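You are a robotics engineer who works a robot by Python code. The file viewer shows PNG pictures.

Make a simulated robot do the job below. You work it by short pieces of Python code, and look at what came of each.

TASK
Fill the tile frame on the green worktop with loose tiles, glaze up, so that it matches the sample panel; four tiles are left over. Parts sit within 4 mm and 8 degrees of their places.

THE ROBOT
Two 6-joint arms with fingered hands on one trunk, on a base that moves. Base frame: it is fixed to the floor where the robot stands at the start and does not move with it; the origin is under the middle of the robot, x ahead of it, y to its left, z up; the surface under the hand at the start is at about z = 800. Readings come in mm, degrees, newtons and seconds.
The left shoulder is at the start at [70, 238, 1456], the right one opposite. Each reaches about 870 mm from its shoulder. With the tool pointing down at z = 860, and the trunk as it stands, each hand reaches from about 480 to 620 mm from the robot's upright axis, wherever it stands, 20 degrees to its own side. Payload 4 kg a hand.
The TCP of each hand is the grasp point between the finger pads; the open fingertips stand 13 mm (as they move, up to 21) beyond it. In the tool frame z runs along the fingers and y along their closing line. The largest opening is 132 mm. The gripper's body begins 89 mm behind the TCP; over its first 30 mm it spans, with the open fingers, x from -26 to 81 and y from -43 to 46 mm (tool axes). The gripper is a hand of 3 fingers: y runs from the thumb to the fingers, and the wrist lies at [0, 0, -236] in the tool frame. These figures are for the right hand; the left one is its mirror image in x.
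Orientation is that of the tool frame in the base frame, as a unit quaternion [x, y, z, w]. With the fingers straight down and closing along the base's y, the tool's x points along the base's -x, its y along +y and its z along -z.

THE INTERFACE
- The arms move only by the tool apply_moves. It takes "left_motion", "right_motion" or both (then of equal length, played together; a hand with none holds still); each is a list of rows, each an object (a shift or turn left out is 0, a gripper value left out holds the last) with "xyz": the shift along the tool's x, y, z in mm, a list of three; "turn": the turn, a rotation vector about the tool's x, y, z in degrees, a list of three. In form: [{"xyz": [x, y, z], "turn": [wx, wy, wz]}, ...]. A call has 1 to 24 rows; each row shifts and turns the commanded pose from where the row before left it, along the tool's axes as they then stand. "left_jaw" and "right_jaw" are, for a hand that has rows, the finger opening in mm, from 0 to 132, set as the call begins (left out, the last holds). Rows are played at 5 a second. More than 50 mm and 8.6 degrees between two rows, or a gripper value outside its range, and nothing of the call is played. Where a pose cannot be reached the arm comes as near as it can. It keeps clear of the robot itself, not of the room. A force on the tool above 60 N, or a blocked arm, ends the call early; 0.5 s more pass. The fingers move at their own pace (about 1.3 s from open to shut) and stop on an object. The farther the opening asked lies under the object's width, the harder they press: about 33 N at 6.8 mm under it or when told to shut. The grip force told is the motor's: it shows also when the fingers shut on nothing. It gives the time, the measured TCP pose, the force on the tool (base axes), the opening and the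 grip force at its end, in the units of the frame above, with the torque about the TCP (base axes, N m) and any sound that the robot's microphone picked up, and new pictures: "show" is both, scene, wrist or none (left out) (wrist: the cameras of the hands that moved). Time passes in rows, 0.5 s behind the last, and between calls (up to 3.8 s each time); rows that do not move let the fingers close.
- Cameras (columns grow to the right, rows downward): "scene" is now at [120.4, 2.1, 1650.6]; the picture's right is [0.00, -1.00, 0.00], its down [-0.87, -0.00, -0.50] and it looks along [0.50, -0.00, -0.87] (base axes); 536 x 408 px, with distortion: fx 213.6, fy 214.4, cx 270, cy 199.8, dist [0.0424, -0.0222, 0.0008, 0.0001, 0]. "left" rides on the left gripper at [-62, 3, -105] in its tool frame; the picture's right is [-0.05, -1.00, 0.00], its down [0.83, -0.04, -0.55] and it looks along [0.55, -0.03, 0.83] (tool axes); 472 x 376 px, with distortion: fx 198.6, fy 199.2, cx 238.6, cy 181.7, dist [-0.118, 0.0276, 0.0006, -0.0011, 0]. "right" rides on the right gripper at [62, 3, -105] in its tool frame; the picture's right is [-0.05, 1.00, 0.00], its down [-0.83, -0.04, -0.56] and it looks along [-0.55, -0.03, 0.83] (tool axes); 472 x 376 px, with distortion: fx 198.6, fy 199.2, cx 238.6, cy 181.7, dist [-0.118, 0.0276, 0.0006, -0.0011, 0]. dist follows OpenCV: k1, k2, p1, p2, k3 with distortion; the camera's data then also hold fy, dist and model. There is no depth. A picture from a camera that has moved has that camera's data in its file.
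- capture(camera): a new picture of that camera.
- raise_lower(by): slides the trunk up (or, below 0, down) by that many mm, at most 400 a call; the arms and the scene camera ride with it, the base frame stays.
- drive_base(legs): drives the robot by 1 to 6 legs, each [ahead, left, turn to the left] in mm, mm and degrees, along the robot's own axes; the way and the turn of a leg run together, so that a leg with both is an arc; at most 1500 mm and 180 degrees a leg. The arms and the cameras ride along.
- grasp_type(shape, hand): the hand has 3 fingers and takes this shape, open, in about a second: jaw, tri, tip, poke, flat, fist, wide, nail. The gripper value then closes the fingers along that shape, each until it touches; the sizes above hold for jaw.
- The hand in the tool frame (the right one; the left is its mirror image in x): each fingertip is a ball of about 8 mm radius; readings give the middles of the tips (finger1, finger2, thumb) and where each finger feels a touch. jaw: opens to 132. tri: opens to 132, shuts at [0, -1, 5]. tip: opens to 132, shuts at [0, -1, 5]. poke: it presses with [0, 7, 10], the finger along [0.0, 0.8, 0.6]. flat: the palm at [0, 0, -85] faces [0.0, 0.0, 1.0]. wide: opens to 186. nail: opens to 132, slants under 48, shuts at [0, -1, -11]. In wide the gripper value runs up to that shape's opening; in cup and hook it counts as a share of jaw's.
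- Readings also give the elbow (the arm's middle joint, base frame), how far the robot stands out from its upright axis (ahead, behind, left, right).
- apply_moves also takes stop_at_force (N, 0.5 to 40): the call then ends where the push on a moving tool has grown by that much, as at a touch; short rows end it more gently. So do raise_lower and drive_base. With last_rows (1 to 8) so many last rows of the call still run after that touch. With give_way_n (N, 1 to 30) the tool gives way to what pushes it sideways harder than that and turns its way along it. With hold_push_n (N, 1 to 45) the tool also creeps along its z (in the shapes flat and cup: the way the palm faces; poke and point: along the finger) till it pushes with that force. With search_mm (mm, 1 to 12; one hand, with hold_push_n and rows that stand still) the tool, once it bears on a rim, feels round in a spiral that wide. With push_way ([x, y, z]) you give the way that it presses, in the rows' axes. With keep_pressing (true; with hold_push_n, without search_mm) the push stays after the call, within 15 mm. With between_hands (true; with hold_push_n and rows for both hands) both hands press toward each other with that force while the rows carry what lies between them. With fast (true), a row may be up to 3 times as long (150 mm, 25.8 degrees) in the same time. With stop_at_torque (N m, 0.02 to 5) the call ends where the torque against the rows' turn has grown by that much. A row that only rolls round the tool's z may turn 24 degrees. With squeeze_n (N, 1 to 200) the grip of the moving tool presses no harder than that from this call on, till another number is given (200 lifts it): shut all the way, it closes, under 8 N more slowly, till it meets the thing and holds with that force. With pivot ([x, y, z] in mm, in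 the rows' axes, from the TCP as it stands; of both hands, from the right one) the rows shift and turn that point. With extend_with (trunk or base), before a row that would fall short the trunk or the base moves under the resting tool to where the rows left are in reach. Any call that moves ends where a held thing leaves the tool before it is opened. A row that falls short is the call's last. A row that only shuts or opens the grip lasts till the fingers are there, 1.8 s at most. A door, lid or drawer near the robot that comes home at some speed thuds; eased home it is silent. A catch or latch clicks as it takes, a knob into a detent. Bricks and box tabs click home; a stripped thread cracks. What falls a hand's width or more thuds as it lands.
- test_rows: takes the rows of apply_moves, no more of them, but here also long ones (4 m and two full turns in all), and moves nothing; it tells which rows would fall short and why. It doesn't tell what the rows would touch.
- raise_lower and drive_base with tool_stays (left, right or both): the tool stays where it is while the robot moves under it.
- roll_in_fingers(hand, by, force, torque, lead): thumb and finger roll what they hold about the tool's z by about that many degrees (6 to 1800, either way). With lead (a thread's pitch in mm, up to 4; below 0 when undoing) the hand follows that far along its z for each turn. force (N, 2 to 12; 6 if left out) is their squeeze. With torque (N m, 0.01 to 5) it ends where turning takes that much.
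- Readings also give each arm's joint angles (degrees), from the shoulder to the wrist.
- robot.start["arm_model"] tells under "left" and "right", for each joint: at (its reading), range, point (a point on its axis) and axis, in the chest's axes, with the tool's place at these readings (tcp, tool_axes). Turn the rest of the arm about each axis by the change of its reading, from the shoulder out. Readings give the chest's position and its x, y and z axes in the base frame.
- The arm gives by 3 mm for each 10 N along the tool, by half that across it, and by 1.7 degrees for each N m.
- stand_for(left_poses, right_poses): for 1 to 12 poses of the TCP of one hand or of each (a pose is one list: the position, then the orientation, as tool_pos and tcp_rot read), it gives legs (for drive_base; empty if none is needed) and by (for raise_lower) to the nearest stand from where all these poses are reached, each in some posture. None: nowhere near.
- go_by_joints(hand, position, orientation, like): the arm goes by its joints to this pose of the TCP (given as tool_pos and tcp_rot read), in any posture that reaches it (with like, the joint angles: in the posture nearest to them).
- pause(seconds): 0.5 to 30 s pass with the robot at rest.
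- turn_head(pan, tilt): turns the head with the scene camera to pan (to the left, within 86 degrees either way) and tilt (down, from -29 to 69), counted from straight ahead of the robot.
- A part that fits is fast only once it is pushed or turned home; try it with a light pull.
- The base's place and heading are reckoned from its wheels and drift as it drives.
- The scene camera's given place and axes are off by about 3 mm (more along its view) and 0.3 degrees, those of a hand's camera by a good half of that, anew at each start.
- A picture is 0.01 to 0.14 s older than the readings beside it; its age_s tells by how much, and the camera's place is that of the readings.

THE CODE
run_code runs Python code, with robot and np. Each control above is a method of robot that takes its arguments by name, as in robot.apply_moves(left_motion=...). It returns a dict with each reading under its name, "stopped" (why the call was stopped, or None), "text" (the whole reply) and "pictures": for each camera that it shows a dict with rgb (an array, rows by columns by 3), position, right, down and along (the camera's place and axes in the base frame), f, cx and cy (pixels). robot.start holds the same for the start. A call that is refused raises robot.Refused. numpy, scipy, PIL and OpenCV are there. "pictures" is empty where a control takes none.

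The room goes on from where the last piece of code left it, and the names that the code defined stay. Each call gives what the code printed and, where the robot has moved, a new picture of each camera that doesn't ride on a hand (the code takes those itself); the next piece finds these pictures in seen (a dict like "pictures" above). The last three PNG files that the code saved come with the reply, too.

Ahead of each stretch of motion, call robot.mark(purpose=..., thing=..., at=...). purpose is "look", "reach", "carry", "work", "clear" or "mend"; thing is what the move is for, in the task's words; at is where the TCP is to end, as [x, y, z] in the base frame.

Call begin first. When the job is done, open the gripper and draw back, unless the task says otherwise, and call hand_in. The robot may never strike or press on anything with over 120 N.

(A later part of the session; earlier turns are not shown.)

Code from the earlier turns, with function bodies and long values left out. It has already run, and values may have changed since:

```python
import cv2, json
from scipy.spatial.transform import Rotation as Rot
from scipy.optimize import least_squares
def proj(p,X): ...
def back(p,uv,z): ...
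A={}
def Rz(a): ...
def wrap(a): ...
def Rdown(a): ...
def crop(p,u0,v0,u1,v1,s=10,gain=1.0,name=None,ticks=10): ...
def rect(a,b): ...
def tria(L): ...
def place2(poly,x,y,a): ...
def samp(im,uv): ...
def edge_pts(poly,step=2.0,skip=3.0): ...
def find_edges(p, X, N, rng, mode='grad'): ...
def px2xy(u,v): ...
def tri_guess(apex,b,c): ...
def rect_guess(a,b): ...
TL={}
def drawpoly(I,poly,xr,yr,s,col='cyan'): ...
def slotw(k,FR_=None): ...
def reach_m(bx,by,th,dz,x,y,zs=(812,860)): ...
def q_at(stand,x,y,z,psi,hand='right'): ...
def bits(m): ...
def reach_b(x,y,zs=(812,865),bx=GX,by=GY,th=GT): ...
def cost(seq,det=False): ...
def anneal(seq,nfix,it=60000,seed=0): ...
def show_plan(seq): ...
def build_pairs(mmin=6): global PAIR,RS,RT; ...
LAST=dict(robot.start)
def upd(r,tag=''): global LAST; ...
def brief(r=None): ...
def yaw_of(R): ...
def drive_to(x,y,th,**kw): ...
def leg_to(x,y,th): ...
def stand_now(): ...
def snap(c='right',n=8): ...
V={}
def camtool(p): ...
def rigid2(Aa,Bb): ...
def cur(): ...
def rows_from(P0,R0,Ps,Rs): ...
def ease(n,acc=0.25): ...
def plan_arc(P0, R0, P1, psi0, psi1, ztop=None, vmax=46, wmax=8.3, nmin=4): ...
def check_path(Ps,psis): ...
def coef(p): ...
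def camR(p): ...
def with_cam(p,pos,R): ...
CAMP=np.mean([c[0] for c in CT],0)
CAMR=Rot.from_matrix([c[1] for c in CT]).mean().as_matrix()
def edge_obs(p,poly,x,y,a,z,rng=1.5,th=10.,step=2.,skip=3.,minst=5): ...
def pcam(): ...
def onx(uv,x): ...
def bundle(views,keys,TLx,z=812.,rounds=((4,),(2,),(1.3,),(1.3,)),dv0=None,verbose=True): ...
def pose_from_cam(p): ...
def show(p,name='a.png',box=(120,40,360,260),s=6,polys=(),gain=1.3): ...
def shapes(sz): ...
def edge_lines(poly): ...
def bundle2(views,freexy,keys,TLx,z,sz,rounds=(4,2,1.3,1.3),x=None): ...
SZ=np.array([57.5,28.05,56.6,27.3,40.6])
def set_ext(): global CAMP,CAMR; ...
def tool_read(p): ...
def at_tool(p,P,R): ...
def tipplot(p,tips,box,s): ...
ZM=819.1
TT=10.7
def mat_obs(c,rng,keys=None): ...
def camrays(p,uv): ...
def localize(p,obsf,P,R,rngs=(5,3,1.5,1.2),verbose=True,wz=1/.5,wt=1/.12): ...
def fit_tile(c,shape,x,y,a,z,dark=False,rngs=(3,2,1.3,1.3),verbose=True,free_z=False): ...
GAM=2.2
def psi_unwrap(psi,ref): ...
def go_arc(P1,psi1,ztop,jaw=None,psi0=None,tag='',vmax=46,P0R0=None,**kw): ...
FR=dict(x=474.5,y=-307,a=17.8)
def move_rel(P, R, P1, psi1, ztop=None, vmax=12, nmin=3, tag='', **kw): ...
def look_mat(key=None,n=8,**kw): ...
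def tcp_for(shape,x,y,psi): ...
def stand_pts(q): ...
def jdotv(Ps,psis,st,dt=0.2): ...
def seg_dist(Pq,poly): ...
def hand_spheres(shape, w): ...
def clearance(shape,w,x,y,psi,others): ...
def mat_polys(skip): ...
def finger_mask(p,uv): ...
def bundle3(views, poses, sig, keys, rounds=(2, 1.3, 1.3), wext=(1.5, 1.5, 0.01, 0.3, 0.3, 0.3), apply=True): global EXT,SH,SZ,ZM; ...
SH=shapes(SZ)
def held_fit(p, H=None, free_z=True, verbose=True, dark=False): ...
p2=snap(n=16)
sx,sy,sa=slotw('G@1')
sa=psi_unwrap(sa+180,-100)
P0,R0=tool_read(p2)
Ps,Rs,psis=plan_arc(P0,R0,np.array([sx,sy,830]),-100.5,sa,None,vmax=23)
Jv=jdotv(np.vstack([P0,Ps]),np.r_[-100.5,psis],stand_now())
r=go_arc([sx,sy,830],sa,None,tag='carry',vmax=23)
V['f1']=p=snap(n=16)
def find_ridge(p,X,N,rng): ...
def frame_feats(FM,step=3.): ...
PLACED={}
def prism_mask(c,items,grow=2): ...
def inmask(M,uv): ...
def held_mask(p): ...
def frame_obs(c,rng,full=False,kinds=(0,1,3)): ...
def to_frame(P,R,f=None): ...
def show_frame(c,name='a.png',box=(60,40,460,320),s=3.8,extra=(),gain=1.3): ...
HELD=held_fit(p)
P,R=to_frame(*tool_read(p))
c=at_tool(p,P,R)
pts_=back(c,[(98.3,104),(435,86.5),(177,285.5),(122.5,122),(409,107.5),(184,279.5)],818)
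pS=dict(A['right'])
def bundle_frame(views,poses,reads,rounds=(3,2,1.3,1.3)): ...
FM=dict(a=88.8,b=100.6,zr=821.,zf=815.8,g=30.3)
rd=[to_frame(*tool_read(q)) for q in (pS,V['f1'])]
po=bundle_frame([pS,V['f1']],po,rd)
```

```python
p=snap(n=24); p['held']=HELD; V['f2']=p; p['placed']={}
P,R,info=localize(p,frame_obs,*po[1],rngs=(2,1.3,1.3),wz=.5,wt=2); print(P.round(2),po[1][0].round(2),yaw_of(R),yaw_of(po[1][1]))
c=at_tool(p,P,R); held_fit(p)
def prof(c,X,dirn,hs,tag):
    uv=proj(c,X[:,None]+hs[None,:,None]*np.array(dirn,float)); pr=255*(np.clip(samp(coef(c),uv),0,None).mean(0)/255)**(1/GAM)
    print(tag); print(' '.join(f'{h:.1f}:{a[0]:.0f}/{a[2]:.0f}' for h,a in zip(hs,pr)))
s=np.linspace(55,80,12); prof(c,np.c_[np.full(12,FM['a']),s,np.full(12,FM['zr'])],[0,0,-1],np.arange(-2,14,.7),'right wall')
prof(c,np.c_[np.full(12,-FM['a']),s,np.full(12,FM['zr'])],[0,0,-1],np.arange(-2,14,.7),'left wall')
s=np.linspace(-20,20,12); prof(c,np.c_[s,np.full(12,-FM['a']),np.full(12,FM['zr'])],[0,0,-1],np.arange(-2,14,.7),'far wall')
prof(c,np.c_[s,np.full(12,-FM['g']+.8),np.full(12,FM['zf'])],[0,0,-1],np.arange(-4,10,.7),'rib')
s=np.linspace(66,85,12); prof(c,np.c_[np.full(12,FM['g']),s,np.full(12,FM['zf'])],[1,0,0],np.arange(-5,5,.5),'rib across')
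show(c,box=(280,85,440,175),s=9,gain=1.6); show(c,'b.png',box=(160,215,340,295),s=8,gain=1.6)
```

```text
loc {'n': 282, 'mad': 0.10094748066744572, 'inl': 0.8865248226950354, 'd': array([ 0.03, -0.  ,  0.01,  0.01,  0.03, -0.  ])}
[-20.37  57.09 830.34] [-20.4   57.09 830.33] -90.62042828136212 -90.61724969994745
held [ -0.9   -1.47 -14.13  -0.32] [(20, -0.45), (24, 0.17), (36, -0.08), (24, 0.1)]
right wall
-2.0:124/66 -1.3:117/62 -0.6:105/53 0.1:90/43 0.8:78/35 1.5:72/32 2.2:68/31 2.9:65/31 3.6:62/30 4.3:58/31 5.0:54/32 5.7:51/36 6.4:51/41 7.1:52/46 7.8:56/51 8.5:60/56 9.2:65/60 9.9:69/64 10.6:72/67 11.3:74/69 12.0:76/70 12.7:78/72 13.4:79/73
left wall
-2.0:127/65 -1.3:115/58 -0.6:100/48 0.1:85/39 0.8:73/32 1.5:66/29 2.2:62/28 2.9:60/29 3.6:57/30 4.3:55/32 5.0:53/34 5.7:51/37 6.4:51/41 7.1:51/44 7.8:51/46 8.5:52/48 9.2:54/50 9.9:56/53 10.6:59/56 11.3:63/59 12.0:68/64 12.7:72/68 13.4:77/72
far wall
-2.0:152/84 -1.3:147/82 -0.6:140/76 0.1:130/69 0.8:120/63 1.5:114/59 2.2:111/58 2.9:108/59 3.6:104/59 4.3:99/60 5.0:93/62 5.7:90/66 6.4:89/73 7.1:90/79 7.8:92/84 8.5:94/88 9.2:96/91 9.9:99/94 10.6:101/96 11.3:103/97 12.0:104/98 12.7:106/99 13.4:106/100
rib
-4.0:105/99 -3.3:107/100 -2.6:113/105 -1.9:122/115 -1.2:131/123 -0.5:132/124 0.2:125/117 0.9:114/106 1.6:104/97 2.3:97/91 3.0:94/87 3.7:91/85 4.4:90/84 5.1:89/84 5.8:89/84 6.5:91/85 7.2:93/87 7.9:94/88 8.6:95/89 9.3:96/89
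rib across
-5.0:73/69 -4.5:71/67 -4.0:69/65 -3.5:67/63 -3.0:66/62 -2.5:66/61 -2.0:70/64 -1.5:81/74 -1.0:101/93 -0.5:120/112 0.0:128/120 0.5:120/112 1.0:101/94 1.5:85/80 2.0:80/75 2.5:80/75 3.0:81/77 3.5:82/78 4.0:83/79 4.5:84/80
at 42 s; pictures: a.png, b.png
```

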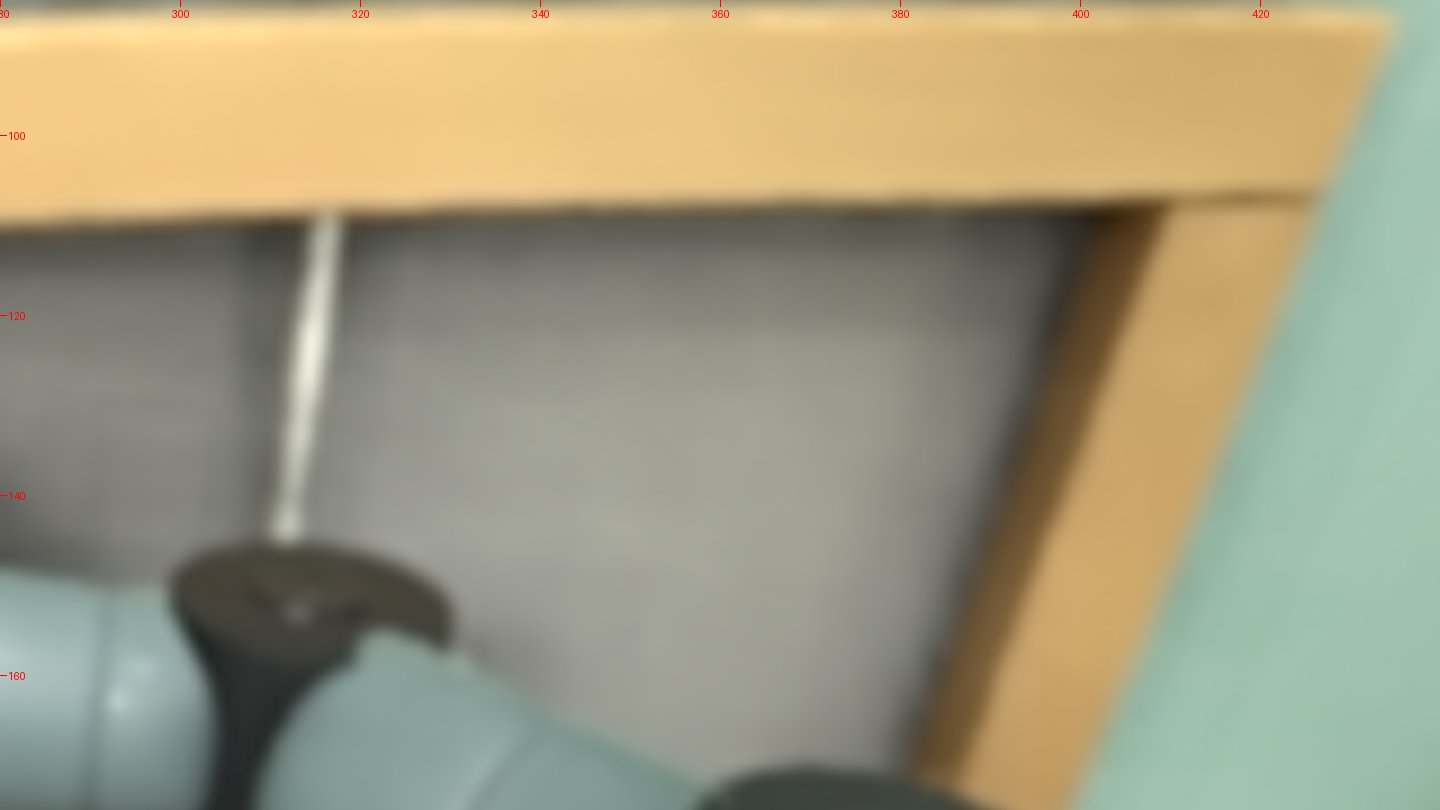

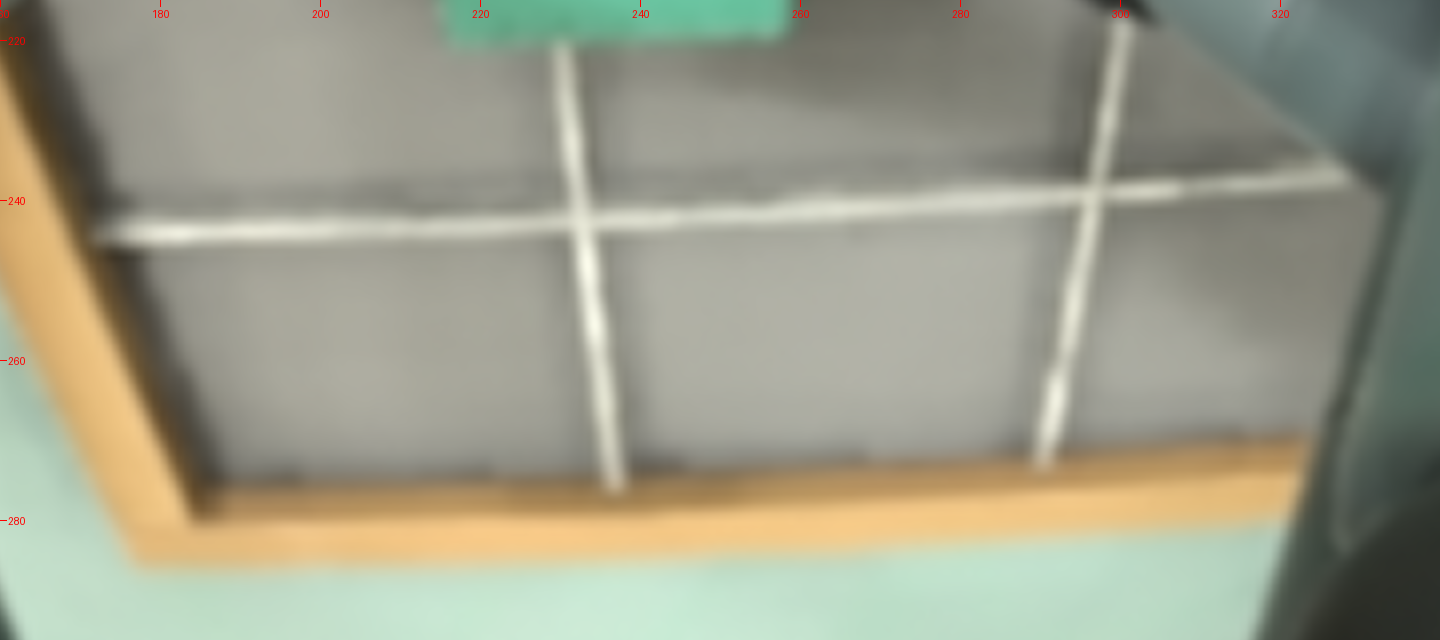

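```python
FM.update(a=90.1,b=102.5,g=30.28); ZFL=813.1; ZT=ZFL+TT
SL={}
for k in range(4):
    for nm,s,(x,y,a) in [('W','T',(70.44,50.56,-135)),('B','T',(50.56,70.44,45)),('G','R',(60.5,14.75,0)),('Y','R',(60.5,-14.75,0)),('s','t',(19.77,19.77,-45))]:
        q=place2(np.array([[x,y]]),0,0,90*k)[0]; SL[f'{nm}@{k}']=dict(s=s,x=q[0],y=q[1],a=wrap(a+90*k))
SL['R@0']=dict(s='Q',x=0,y=0,a=45)
def held_in(P,R,H=None):
    H=H or HELD; v=P+R@np.array([H['x'],H['y'],H['z']]); return v[0],v[1],yaw_of(R)+H['a'],v[2]
def tool_for(x,y,a,zbot,H=None):
    H=H or HELD; psi=a-H['a']; return np.array([x,y,zbot+TT])-Rdown(psi)@np.array([H['x'],H['y'],H['z']]),psi
def upd_FR(p,P,R):
    Pr,Rr=tool_read(p); a=yaw_of(Rr)-yaw_of(R); t=Pr[:2]-place2(P[None,:2],0,0,a)[0]; FR.update(x=t[0],y=t[1],a=wrap(a))
def look_frame(key=None,n=12,held=True,rngs=(4,2.5,1.5,1.3),verbose=True):
    global HELD
    p=snap(n=n); p['placed']={k:dict(v) for k,v in PLACED.items()}
    if held: HELD=held_fit(p,dark=HELD['k'][0]=='B',free_z=HELD['k'][0]!='B'); p['held']=HELD
    P,R=to_frame(*tool_read(p)); P,R,info=localize(p,frame_obs,P,R,rngs=rngs,verbose=verbose); upd_FR(p,P,R)
    print('tool',P.round(2),round(yaw_of(R),2),np.degrees(R[:2,2]).round(2),'tile',np.round(held_in(P,R),2) if held else '')
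    if key: V[key]=p
    return p,P,R,at_tool(p,P,R)
upd_FR(p,P,R); print(FR)
TG=(-14.5,60.5,-90.)
P1,psi=tool_for(*TG,821.0); print(P1,psi)
r=move_rel(P,R,P1,psi,vmax=6,tag='align')
p,P,R,c=look_frame('f3')
```

```text
{'x': np.float64(475.65724037593486), 'y': np.float64(-300.94297818267756), 'a': np.float64(18.243393550133476)}
[-13.0540388   61.38116061 817.53826066] -89.72388351626468
t=43.3 stop=None pos=[446.0, -245.3, 817.9] yaw=-71.93 zax=[-0.07 -0.09] F=[0.2, -0.4, -0.6] w=24.2 gf=5.2 tips=[[12.3, 19.7, -10.2], [-12.7, 18.8, -11.2], [0.2, -22.7, -11.4]] q=[-27.5, 59.7, 0.0, 69.6, 71.3, -54.0, -8.1] chest=[-94.6, 164.5, 1404.9]
held [ -1.1   -1.66 -13.99  -0.09] [(20, -0.05), (24, -0.02), (36, -0.06), (24, 0.0)]
loc {'n': 257, 'mad': 0.1873991079325399, 'inl': 0.7198443579766537, 'd': array([-0.67, -1.25,  0.23,  0.12,  0.03,  0.14])}
tool [-12.11  61.12 817.56] -90.0 [-0.12  0.09] tile [-13.74  60.   -90.09 831.55]
at 43 s; pictures: scene
```

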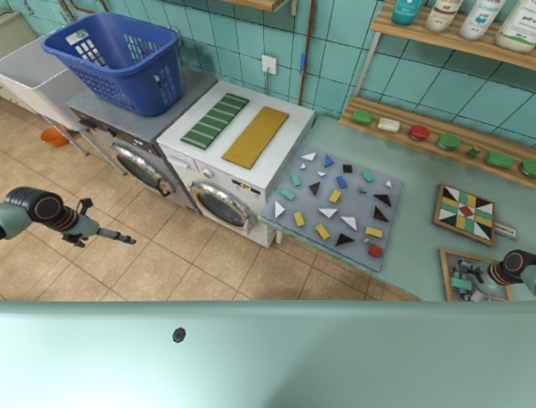

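```python
def frame_res(c,rng=1.5):
    uv,X,N,k,K=frame_obs(c,rng,full=True); E=back(c,uv,X[:,2]); r=((E-X)[:,:2]*N).sum(1)
    out={}
    for kind in (0,1,3):
        for n in ((1,0),(-1,0),(0,1),(0,-1)):
            m=(K==kind)&(N@np.array(n)>.9)
            if m.sum()>2: out[kind,n]=(int(m.sum()),round(float(np.median(r[m])),2),round(float(np.std(r[m])),2))
    print(out)
frame_res(c); frame_res(at_tool(V['f2'],*po[1]))
h=held_in(P,R)
show_frame(c,extra=[(place2(SH['R'],*h[:3]),h[3],'yellow')])
```

```text
{(0, (1, 0)): (17, -0.0, 0.08), (0, (-1, 0)): (18, -0.04, 0.2), (0, (0, 1)): (65, 0.05, 0.13), (1, (-1, 0)): (10, -0.48, 0.11), (1, (0, -1)): (44, 0.45, 0.17), (3, (1, 0)): (31, -0.18, 0.1), (3, (-1, 0)): (29, -0.08, 0.09), (3, (0, 1)): (7, -0.48, 0.09), (3, (0, -1)): (41, 0.15, 0.24)}
{(0, (1, 0)): (21, 0.09, 0.09), (0, (-1, 0)): (46, 0.12, 0.16), (0, (0, 1)): (65, 0.16, 0.18), (1, (-1, 0)): (4, -0.66, 0.06), (1, (0, -1)): (57, 0.06, 0.11), (3, (1, 0)): (27, -0.0, 0.1), (3, (-1, 0)): (25, 0.0, 0.08), (3, (0, -1)): (36, -0.0, 0.18)}
at 43 s; pictures: a.png
```

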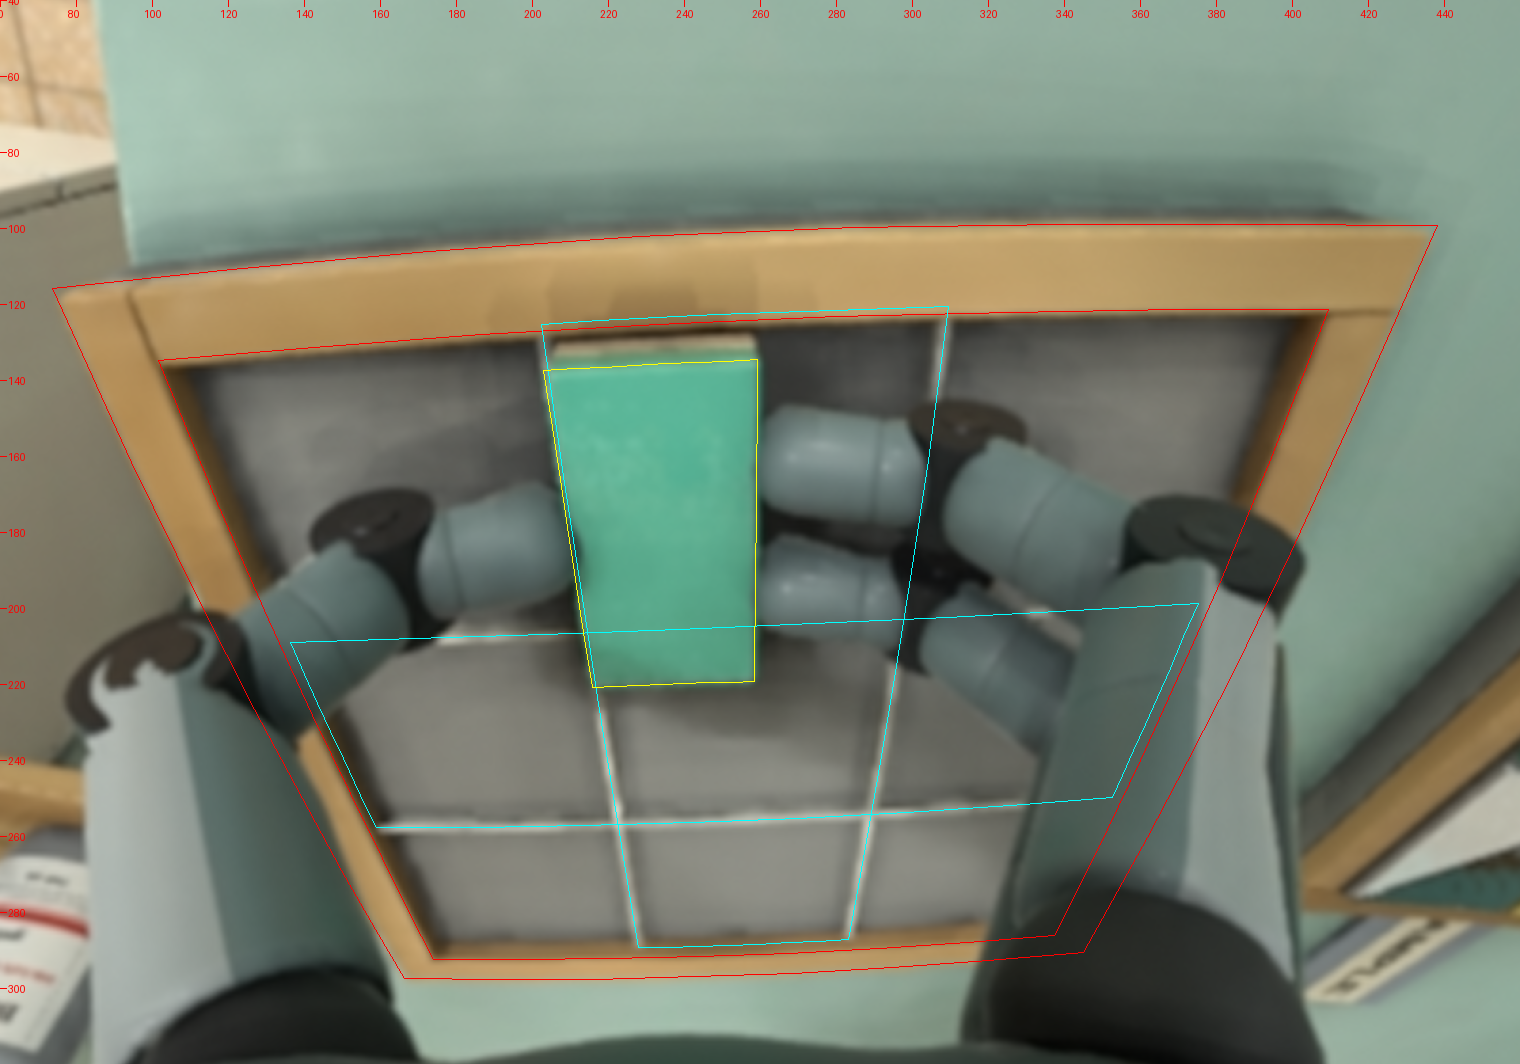

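```python
FM.update(rho=1.0,e=0.4)
def frame_obs(c,rng,full=False):
    X,N,K=frame_feats(FM); m=K!=2; X,N,K=X[m],N[m],K[m]; N3=np.c_[N,np.zeros(len(N))]
    cv=c['position']-X; tn=(cv*N3).sum(1)/cv[:,2]     # >0: side face visible
    K=np.where((K==1)&(tn>0.02),2,K)
    sil=np.where(K<2,1+np.maximum(-tn,0)-np.sqrt(1+np.minimum(tn,0)**2),0)   # inset per mm of edge radius
    vis=np.where(K==2,1+tn,0)
    X0=X.copy(); X=X-N3*(sil*FM['rho']+vis*FM['e']*0.5)[:,None]
    d=np.zeros(len(X)); st=d.copy(); k=d.copy()
    m=K<3; d[m],st[m],k[m]=find_edges(c,X[m],N3[m],rng); d[~m],st[~m],k[~m]=find_ridge(c,X[~m],N3[~m],rng)
    uv=proj(c,X+d[:,None]*N3); ok=(st>2.5)&(k>0.45)&~finger_mask(c,uv)&~inmask(held_mask(c),uv)
    ok&=~((K==0)&(tn>0.02))&~((K==2)&(tn*k*6<3.5))
    Xr=X[:,:2]+cv[:,:2]*((FM['zr']-X[:,2])/cv[:,2])[:,None]; ok&=~((K==3)&(abs(Xr).max(1)>FM['a']-2))
    pm=c.get('placed',PLACED)
    if pm: ok&=~inmask(prism_mask(c,[(place2(SH[t['s']],t['x'],t['y'],t['a']),ZT) for t in pm.values()],2),uv)
    return (uv[ok],X[ok],N[ok],k[ok],K[ok],sil[ok],vis[ok]) if full else (uv[ok],X[ok],N[ok],k[ok])
def frame_res(c,rng=1.5):
    uv,X,N,k,K,_,_=frame_obs(c,rng,full=True); E=back(c,uv,X[:,2]); r=((E-X)[:,:2]*N).sum(1); out=[]
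    for kind in (0,1,2,3):
        for n in ((1,0),(-1,0),(0,1),(0,-1)):
            m=(K==kind)&(N@np.array(n)>.9)
            if m.sum()>2: out.append(f"{'OIWr'[kind]}{n}:{m.sum()}/{np.median(r[m]):.2f}")
    print(' '.join(out))
def bundle_frame(views,poses,reads,rounds=(2,1.3,1.3)):
    nv=len(views); ks=['a','b','zr','zf','g','rho','e']; x=np.r_[np.zeros(6*nv),[FM[k] for k in ks]]
    def tp(i,x): d=x[6*i:6*i+6]; return poses[i][0]+d[:3],Rot.from_rotvec(d[3:],degrees=True).as_matrix()@poses[i][1]
    for p in views: finger_mask(p,np.zeros((1,2)))
    for rng in rounds:
        O=[]
        for i,p in enumerate(views):
            uv,X,N,k,K,sil,vis=frame_obs(at_tool(p,*tp(i,x)),rng,full=True); O.append((camrays(p,uv),N,k,K,sil,vis))
        def res(x,split=False):
            a,b,zr,zf,g,rho,e=x[-7:]; out=[]; pr=[]
            for i,(dr,N,k,K,sil,vis) in enumerate(O):
                P,R=tp(i,x); pos=P+R@CAMP; D=dr@(R@CAMR).T; z=np.where(K<3,zr,zf); E=pos[:2]+D[:,:2]*((z-pos[2])/D[:,2])[:,None]
                r=((E*N).sum(1)-np.array([b,-a,-a,g])[K]+sil*rho+vis*e*.5)*k; out.append(r if split else np.sign(r)*np.sqrt(np.log1p((r/max(.25,rng/6))**2))*0.6)
                pr.append(np.r_[(P[2]-reads[i][0][2])/.4,np.degrees(R[:2,2]-reads[i][1][:2,2])/.08])
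            return (out,pr) if split else np.concatenate(out+pr+[[(rho-1)/.7,(b-a-12)/.3]])
        x=least_squares(res,x,max_nfev=30).x
        for k,v in zip(ks,x[-7:]): FM[k]=v
    out,pr=res(x,True); print({k:round(float(v),2) for k,v in FM.items()})
    for i in range(nv): print(i,tp(i,x)[0].round(2),pr[i].round(1),end=' '); frame_res(at_tool(views[i],*tp(i,x)))
    return [tp(i,x) for i in range(nv)]
FV=[pS,V['f2'],V['f3']]; FP_=[po[0],po[1],(P,R)]
FP_=bundle_frame(FV,FP_,[to_frame(*tool_read(q)) for q in FV])
P,R=FP_[-1]; print(np.round(held_in(P,R),2))
```

```text
{'a': 90.47, 'b': 102.31, 'zr': 818.85, 'zf': 815.59, 'g': 30.37, 'rho': -0.59, 'e': 0.46}
0 [ 119.69   41.98 1077.8 ] [-0.   0.   0.2] O(1, 0):63/-0.32 O(0, 1):33/0.16 O(0, -1):60/-0.00 r(1, 0):50/0.14 r(-1, 0):32/-0.13 r(0, 1):33/0.00 r(0, -1):39/-0.00
1 [-20.4  57.4 830.1] [-0.4  0.1 -0.5] O(1, 0):21/0.08 O(-1, 0):47/-0.00 I(0, -1):57/-0.00 W(1, 0):23/-0.10 W(-1, 0):14/0.08 W(0, 1):46/0.22 r(1, 0):27/-0.00 r(-1, 0):25/-0.00 r(0, -1):36/0.07
2 [-12.   61.9 817.5] [ 0.4 -0.3  0.2] O(1, 0):17/0.08 O(-1, 0):18/-0.17 I(0, -1):47/-0.00 W(1, 0):42/-0.09 W(-1, 0):11/0.00 r(1, 0):31/-0.10 r(-1, 0):29/-0.00 r(0, 1):7/-0.10 r(0, -1):41/-0.00
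[-13.64  60.8  -90.18 831.49]
at 43 s; pictures: none, as the robot has not moved
```

```python
def make_slots():
    u0=FM['g']+0.77; u1=FM['a']; ci=FM['g']-0.77; m=(u0+u1)/2; L=SZ[2]; l=SZ[3]
    for k in range(4):
        for nm,s,(x,y,a) in [('W','T',(u1-.8-L/3,u0+.8+L/3,-135)),('B','T',(u0+.8+L/3,u1-.8-L/3,45)),('G','R',(m,ci-.85-SZ[1]/2,0)),('Y','R',(m,-(ci-.85-SZ[1]/2),0)),('s','t',(ci-.8-l/3,ci-.8-l/3,-45))]:
            q=place2(np.array([[x,y]]),0,0,90*k)[0]; SL[f'{nm}@{k}']=dict(s=s,x=q[0],y=q[1],a=wrap(a+90*k))
make_slots(); print(SL['G@1']); ZFL=812.9; ZT=ZFL+TT
TG=(-14.6,60.8,-90.)
P1,psi=tool_for(*TG,816.6); print(P1-P,psi-yaw_of(R))
r=move_rel(P,R,P1,psi,vmax=2,tag='lower',stop_at_force=3); print(r.get('right_touch'))
p,P,R,c=look_frame('f4'); frame_res(c); h=held_in(P,R)
show_frame(c,box=(130,90,380,270),s=6,extra=[(place2(SH['R'],*h[:3]),h[3],'yellow')])
```

```text
{'s': 'R', 'x': np.float64(-14.747756017167717), 'y': np.float64(60.80570099493335), 'a': 90}
[-0.93767003  0.0073759  -4.18163556] 0.17750846630127626
t=44.5 stop=None pos=[443.1, -247.6, 814.5] yaw=-71.36 zax=[-0.16 -0.03] F=[0.9, 0.6, -0.6] w=24.2 gf=5.1 tips=[[12.3, 19.7, -10.2], [-12.7, 18.8, -11.2], [0.2, -22.7, -11.4]] q=[-26.9, 58.8, 0.0, 69.0, 70.5, -54.1, -9.1] chest=[-94.7, 164.5, 1404.9]
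[[11.9, 13.1, -11.4], [-11.0, 12.2, -10.9], [0.3, -15.8, -12.3]]
held [ -1.25  -1.56 -13.78  -0.26] [(20, -0.12), (24, 0.01), (36, -0.09), (24, 0.09)]
loc {'n': 235, 'mad': 0.10011134267175345, 'inl': 0.9617021276595744, 'd': array([ 0.7 ,  0.93,  0.09, -0.06,  0.06, -0.11])}
tool [-13.58  62.1  813.34] -89.61 [-0.18 -0.02] tile [-15.09  60.84 -89.87 827.13]
O(1, 0):18/0.08 O(-1, 0):17/-0.15 I(0, -1):46/0.00 W(1, 0):36/-0.09 W(-1, 0):11/-0.08 r(1, 0):31/-0.10 r(-1, 0):30/-0.00 r(0, 1):7/-0.10 r(0, -1):40/-0.08
at 45 s; pictures: scene, a.png
```

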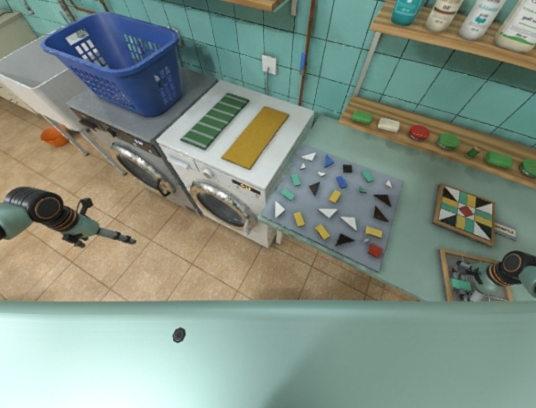

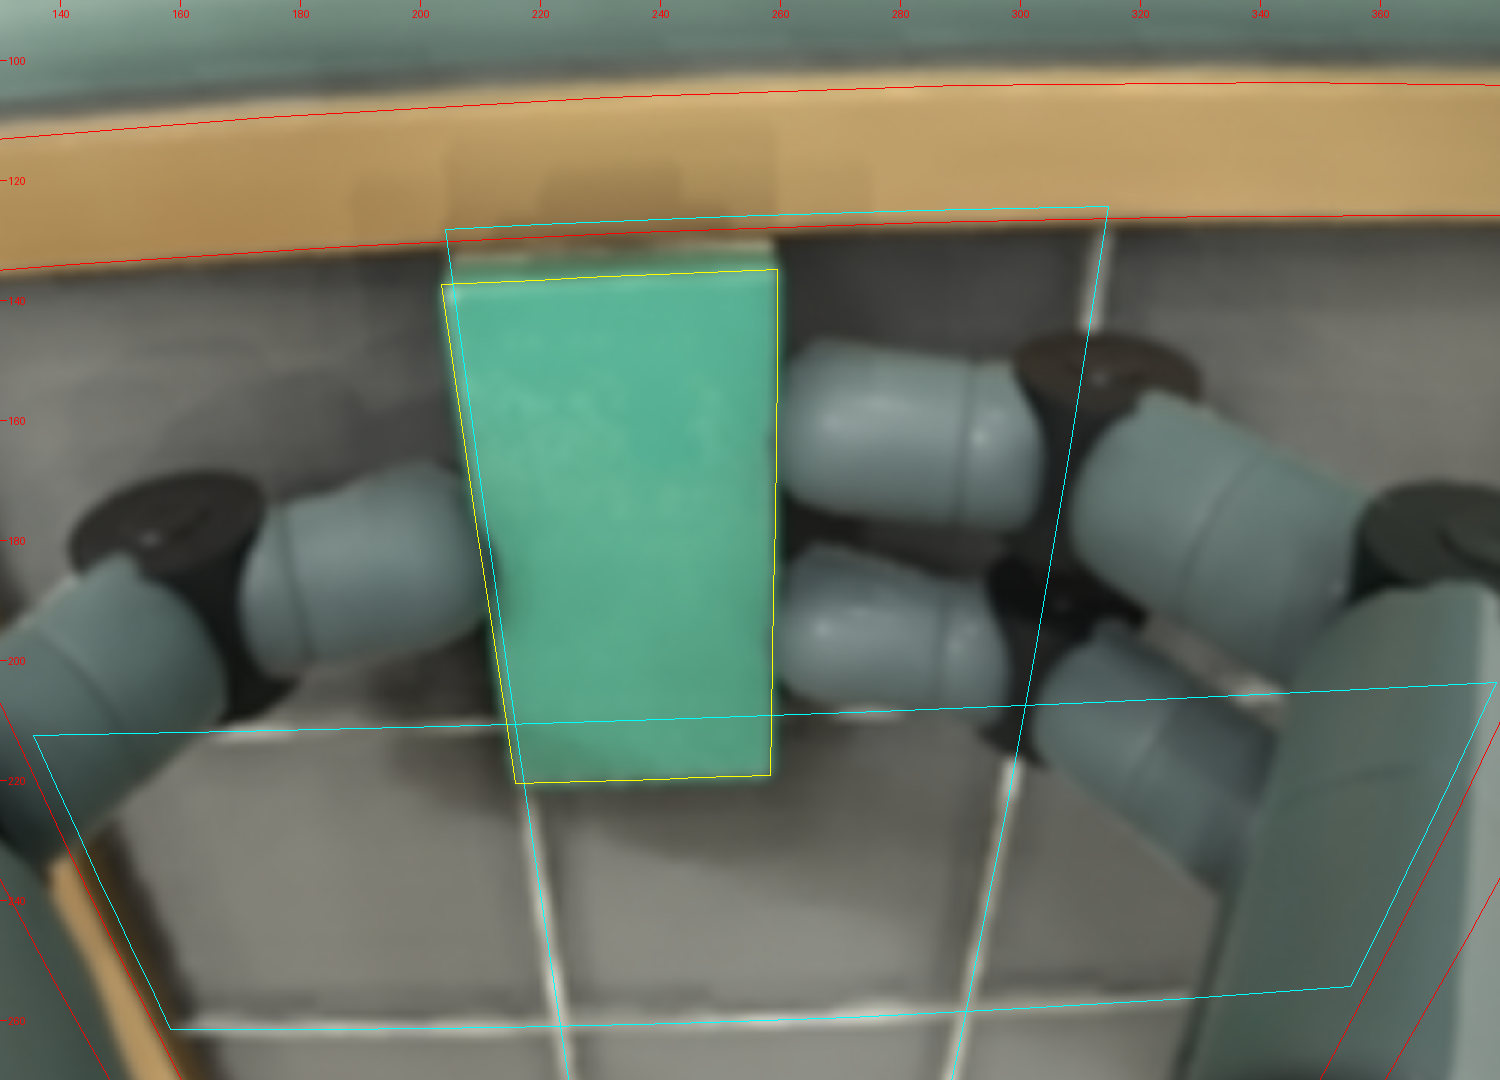

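```python
robot.mark(purpose='clear',thing='green strip tile',at=[443,-248,836])
r=upd(robot.apply_moves(right_motion=[{'xyz':[0,0,0]}]*2+[{'xyz':[0,0,-z]} for z in (3,7,8,4)],right_jaw=36),'release'); brief(); print(r['text'].split('head pan')[1])
PLACED['G@1']=dict(s='R',x=h[0],y=h[1],a=h[2],k='G2')
p,P,R,c=look_frame('f5',held=False); frame_res(c)
par,per=fit_tile(c,'R',*h[:3],ZT,free_z=True); par0,per=fit_tile(c,'R',*h[:3],ZT)
show_frame(c,box=(130,80,380,260),s=6,extra=[(place2(SH['R'],*par0[:3]),ZT,'yellow')])
```

```text
t=46.9 stop=None pos=[444.5, -245.9, 836.7] yaw=-71.45 zax=[0.23 0.12] F=[-0.1, -0.6, -0.2] w=36.0 gf=0.1 tips=[[12.3, 26.0, -11.0], [-11.6, 24.8, -11.3], [0.2, -26.3, -11.6]] q=[-33.8, 65.3, 0.0, 74.5, 76.3, -50.6, -5.1] chest=[-94.7, 164.5, 1404.9]
, tilt: [0.1, 60.0]
loc {'n': 300, 'mad': 0.10000394423771844, 'inl': 0.9633333333333334, 'd': array([-1.16, -0.03, -0.31, -0.08,  0.02,  0.06])}
tool [-13.78  62.53 836.26] -89.61 [ 0.34 -0.06] tile 
O(1, 0):16/-0.00 O(-1, 0):46/-0.08 I(0, -1):46/-0.00 W(1, 0):19/-0.10 W(-1, 0):11/-0.09 W(0, 1):52/0.22 r(1, 0):31/-0.00 r(-1, 0):33/0.08 r(0, 1):3/-0.10 r(0, -1):43/0.15
tile [-15.32  61.18 -90.   823.27] [(53, 0.01), (24, -0.04), (53, 0.51), (24, -0.02)] mad 0.11
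tile [-15.34  61.34 -89.99 823.6 ] [(53, 0.0), (24, -0.16), (53, 0.42), (24, -0.1)] mad 0.15
at 47 s; pictures: scene, a.png
```

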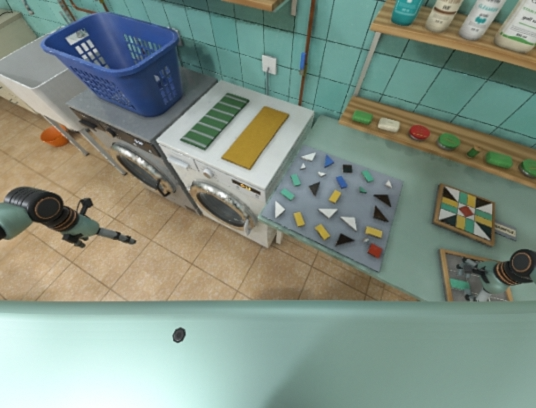

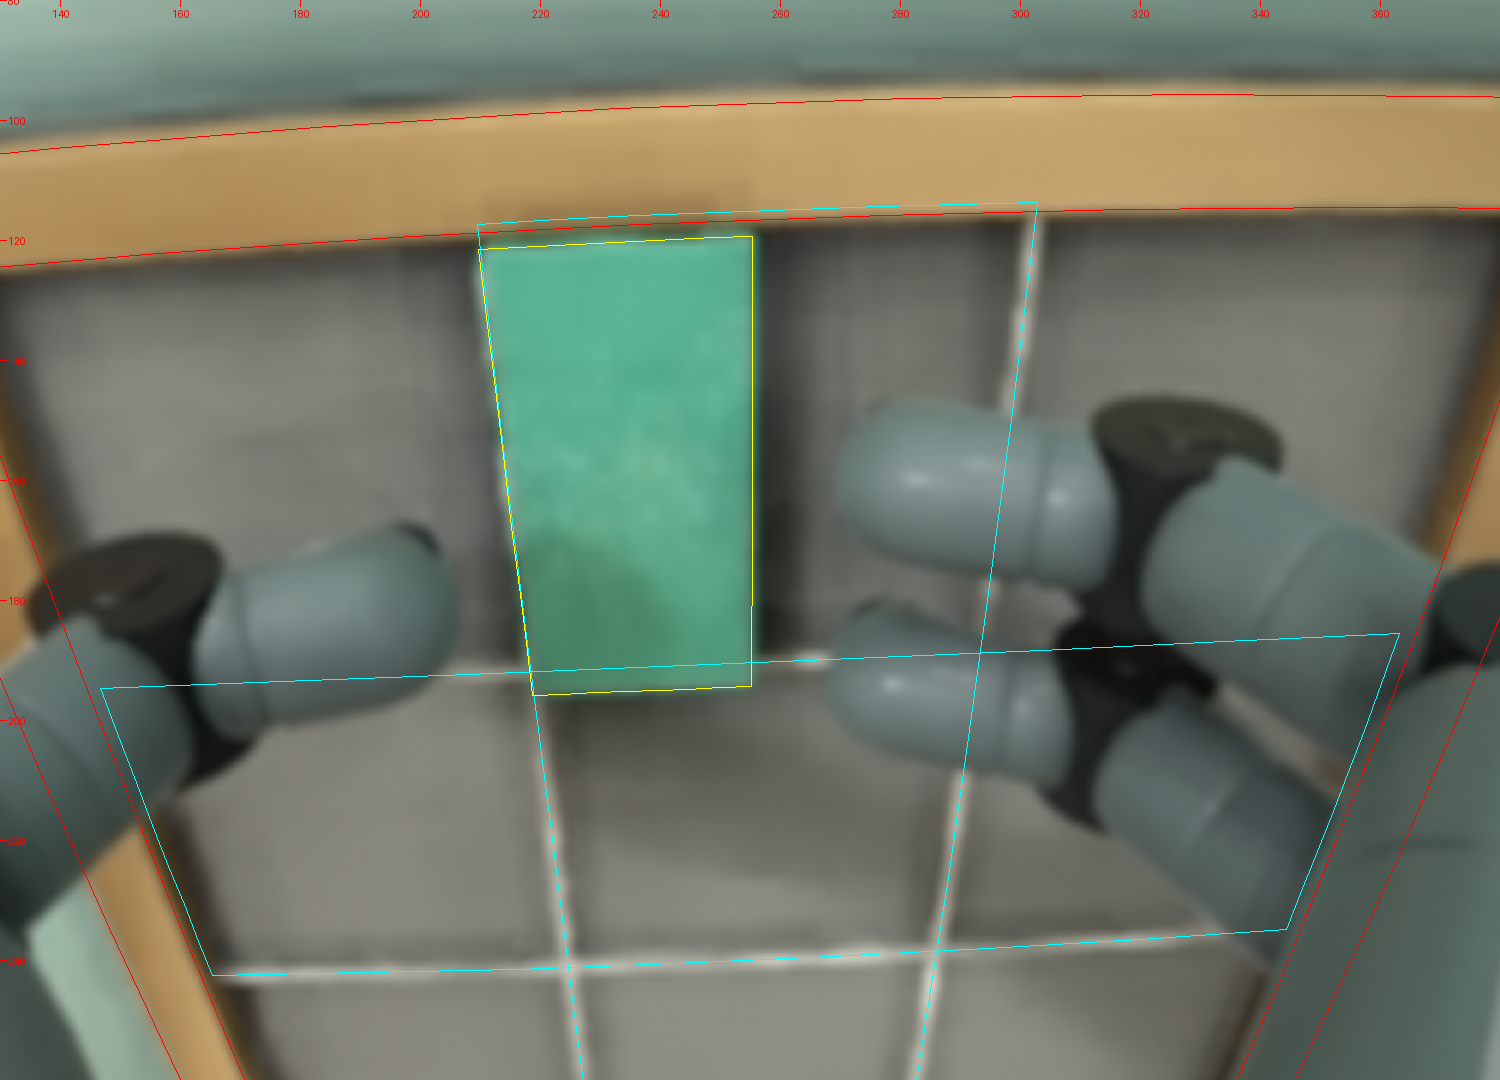

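```python
PLACED['G@1'].update(x=par[0]+.15,y=par[1],a=par[2]); ZT=823.45; ZFL=ZT-TT
MOFF=dict(x=0.,y=0.,a=0.)   # mat axes -> odometry
def to_mat(P,R):
    Rf=Rz(np.radians(MOFF['a'])); return Rf.T@(P-[MOFF['x'],MOFF['y'],0]),Rf.T@R
def from_mat(x,y,a):
    q=place2(np.array([[x,y]]),MOFF['x'],MOFF['y'],MOFF['a'])[0]; return q[0],q[1],a+MOFF['a']
def look_mat(key=None,n=10,verbose=True,**kw):
    p=snap(n=n); Pr,Rr=tool_read(p); P,R,info=localize(p,mat_obs,*to_mat(Pr,Rr),verbose=verbose,**kw)
    a=yaw_of(Rr)-yaw_of(R); t=Pr[:2]-place2(P[None,:2],0,0,a)[0]; MOFF.update(x=t[0],y=t[1],a=wrap(a))
    print('tool',P.round(2),round(yaw_of(R),2),np.degrees(R[:2,2]).round(2))
    if key: V[key]=p
    return p,P,R,at_tool(p,P,R)
def tcp_at(x,y,psi,off): return np.array([x,y])-(Rdown(psi)@np.r_[off,0])[:2]
def brief(r=None):
    r=r or LAST; R=Rot.from_quat(r['right_tcp_rot']).as_matrix(); extra=r['text'].split('head pan')[-1].split('\n',1)[1:] if 'text' in r else ''
    print(f"t={r['clock']} pos={r['right_tool_pos']} yaw={yaw_of(R):.1f} F={r['right_contact_force']} w={r['right_gripper_width']} gf={r['right_gripper_force']} touch={r.get('right_touch')} q={np.round(r['right_joint angles']).astype(int).tolist()}",extra or '')
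k='Y1'; t=TL[k]; psi=t['a']-180; OFF=(5,-1.2)
x_,y_,a_=from_mat(*tcp_at(t['x'],t['y'],psi,OFF),psi)
robot.mark(purpose='reach',thing='yellow strip tile',at=[float(x_),float(y_),805])
r=go_arc([x_,y_,838],a_,None,jaw=33,tag='hover')
p,P,R,c=look_mat('h8'); par,per=fit_tile(c,'R',t['x'],t['y'],t['a'],ZM)
show(c,box=(60,20,420,320),s=4,polys=[(place2(SH['R'],*par[:3]),ZM,'cyan')])
```

```text
rows 9 turn -8 margins (array([ 34.,  47.,  99.,  58.,  90.,  28., 153.]), np.float64(7.4))
t=49.5 pos=[477.9, 49.0, 835.0] yaw=-79.7 F=[-0.1, -0.1, 0.5] w=32.2 gf=0.1 touch=None q=[3, 25, 0, 83, 25, -87, 19] 
loc {'n': 181, 'mad': 0.10984199307733589, 'inl': 0.8839779005524862, 'd': array([-0.24,  0.89,  0.2 ,  0.01,  0.04, -0.31])}
tool [478.07  50.24 834.84] -80.02 [-0.18 -0.18]
tile [476.11  54.48 100.29 818.88] [(53, -0.0), (24, -0.05), (53, -0.0), (24, -0.05)] mad 0.1
at 50 s; pictures: scene, a.png
```

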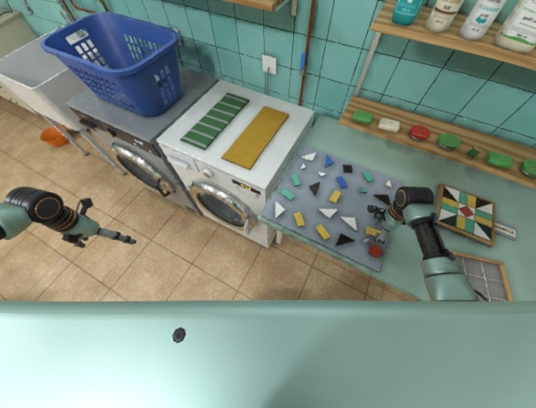

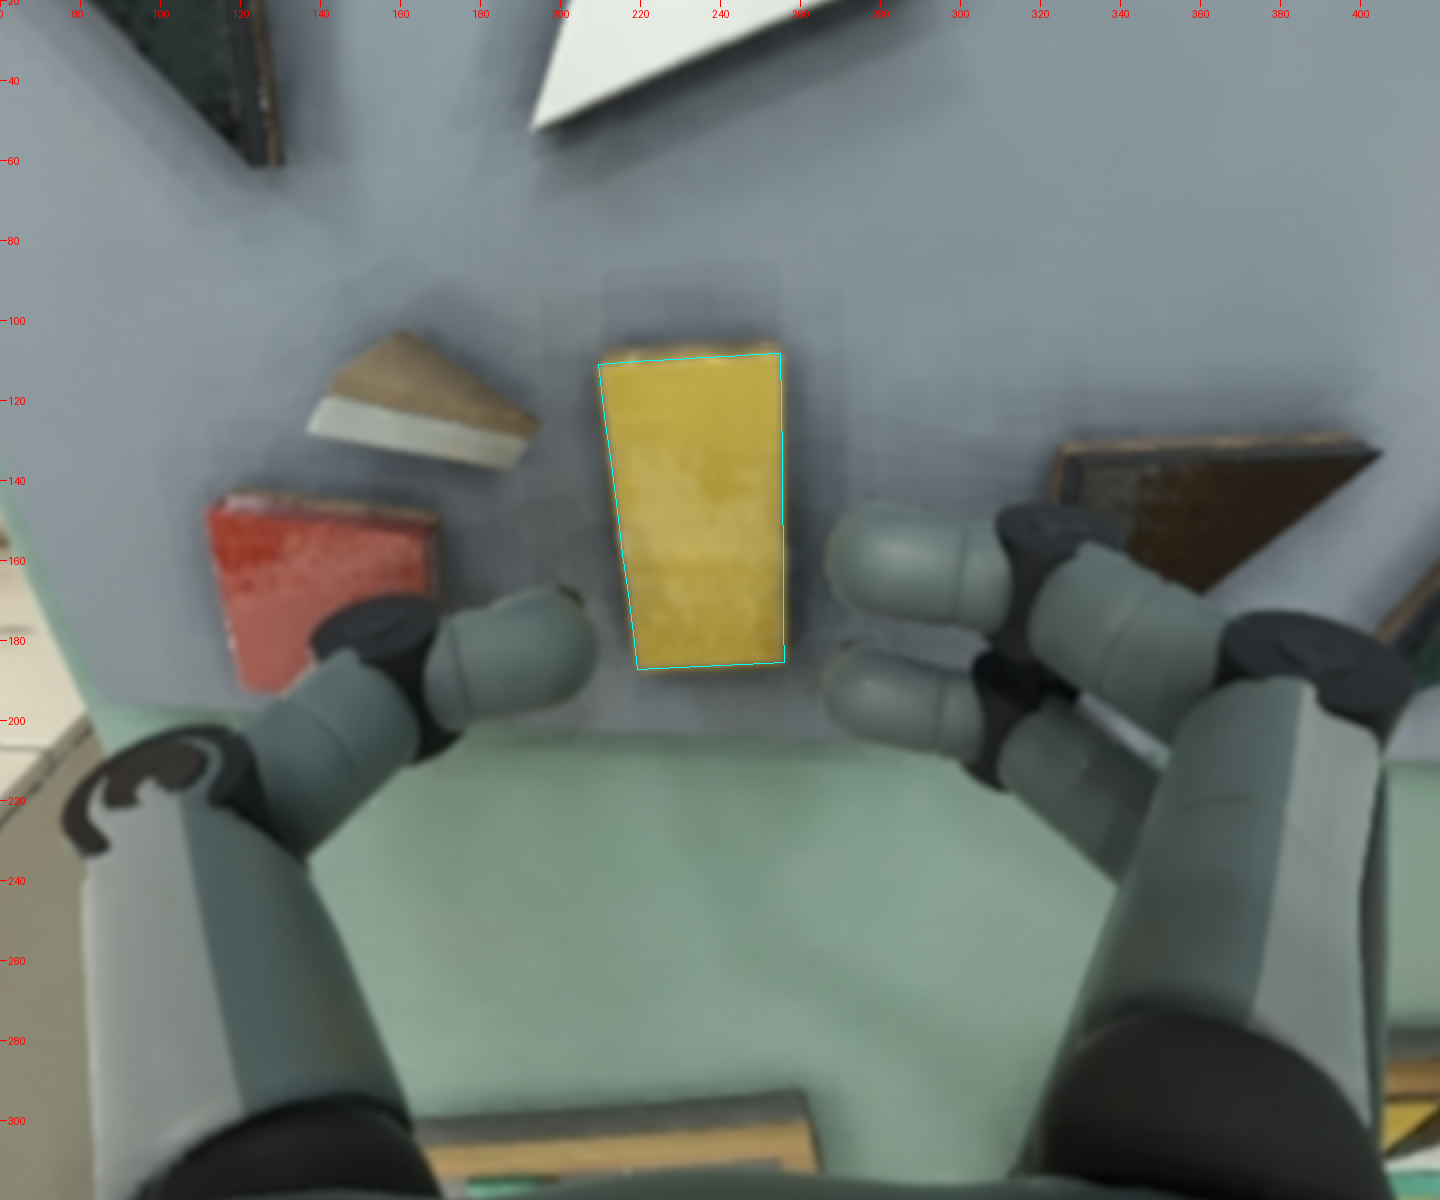

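```python
for v in ([0,0,0],[1500,0,0],[0,1500,0]):
    r=robot.test_rows(right_motion=[{'xyz':v}]); print(r['text']); print(list(r))
```

```text
every row is in reach
right fingertips at the last pose, as now bent (base frame): [[500.0, 65.0, 846.0], [504.0, 41.0, 846.0], [454.0, 44.0, 848.0]]
['stopped', 'text', 'every row is in reach', 'right fingertips at the last pose, as now bent (base frame)', 'pictures']
right hand would fall short: row 1 (row 1: the arm would meet the robot's body; short by 1224.0 mm and 0.0 degrees; no clear posture reaches the last pose from here; with extend_with the robot looks for a place from which the rows are in reach)
right fingertips at the last pose, as now bent (base frame): [[229.0, 1540.0, 841.0], [234.0, 1517.0, 841.0], [183.0, 1520.0, 843.0]]
['stopped', 'text', 'right hand would fall short', 'right fingertips at the last pose, as now bent (base frame)', 'pictures']
right hand would fall short: row 1 (row 1: the arm is stretched; short by 1347.0 mm and 0.0 degrees; no clear posture reaches the last pose from here; with extend_with the robot looks for a place from which the rows are in reach)
right fingertips at the last pose, as now bent (base frame): [[1975.0, 335.0, 843.0], [1979.0, 311.0, 843.0], [1929.0, 314.0, 845.0]]
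['stopped', 'text', 'right hand would fall short', 'right fingertips at the last pose, as now bent (base frame)', 'pictures']
at 50 s; pictures: scene
```

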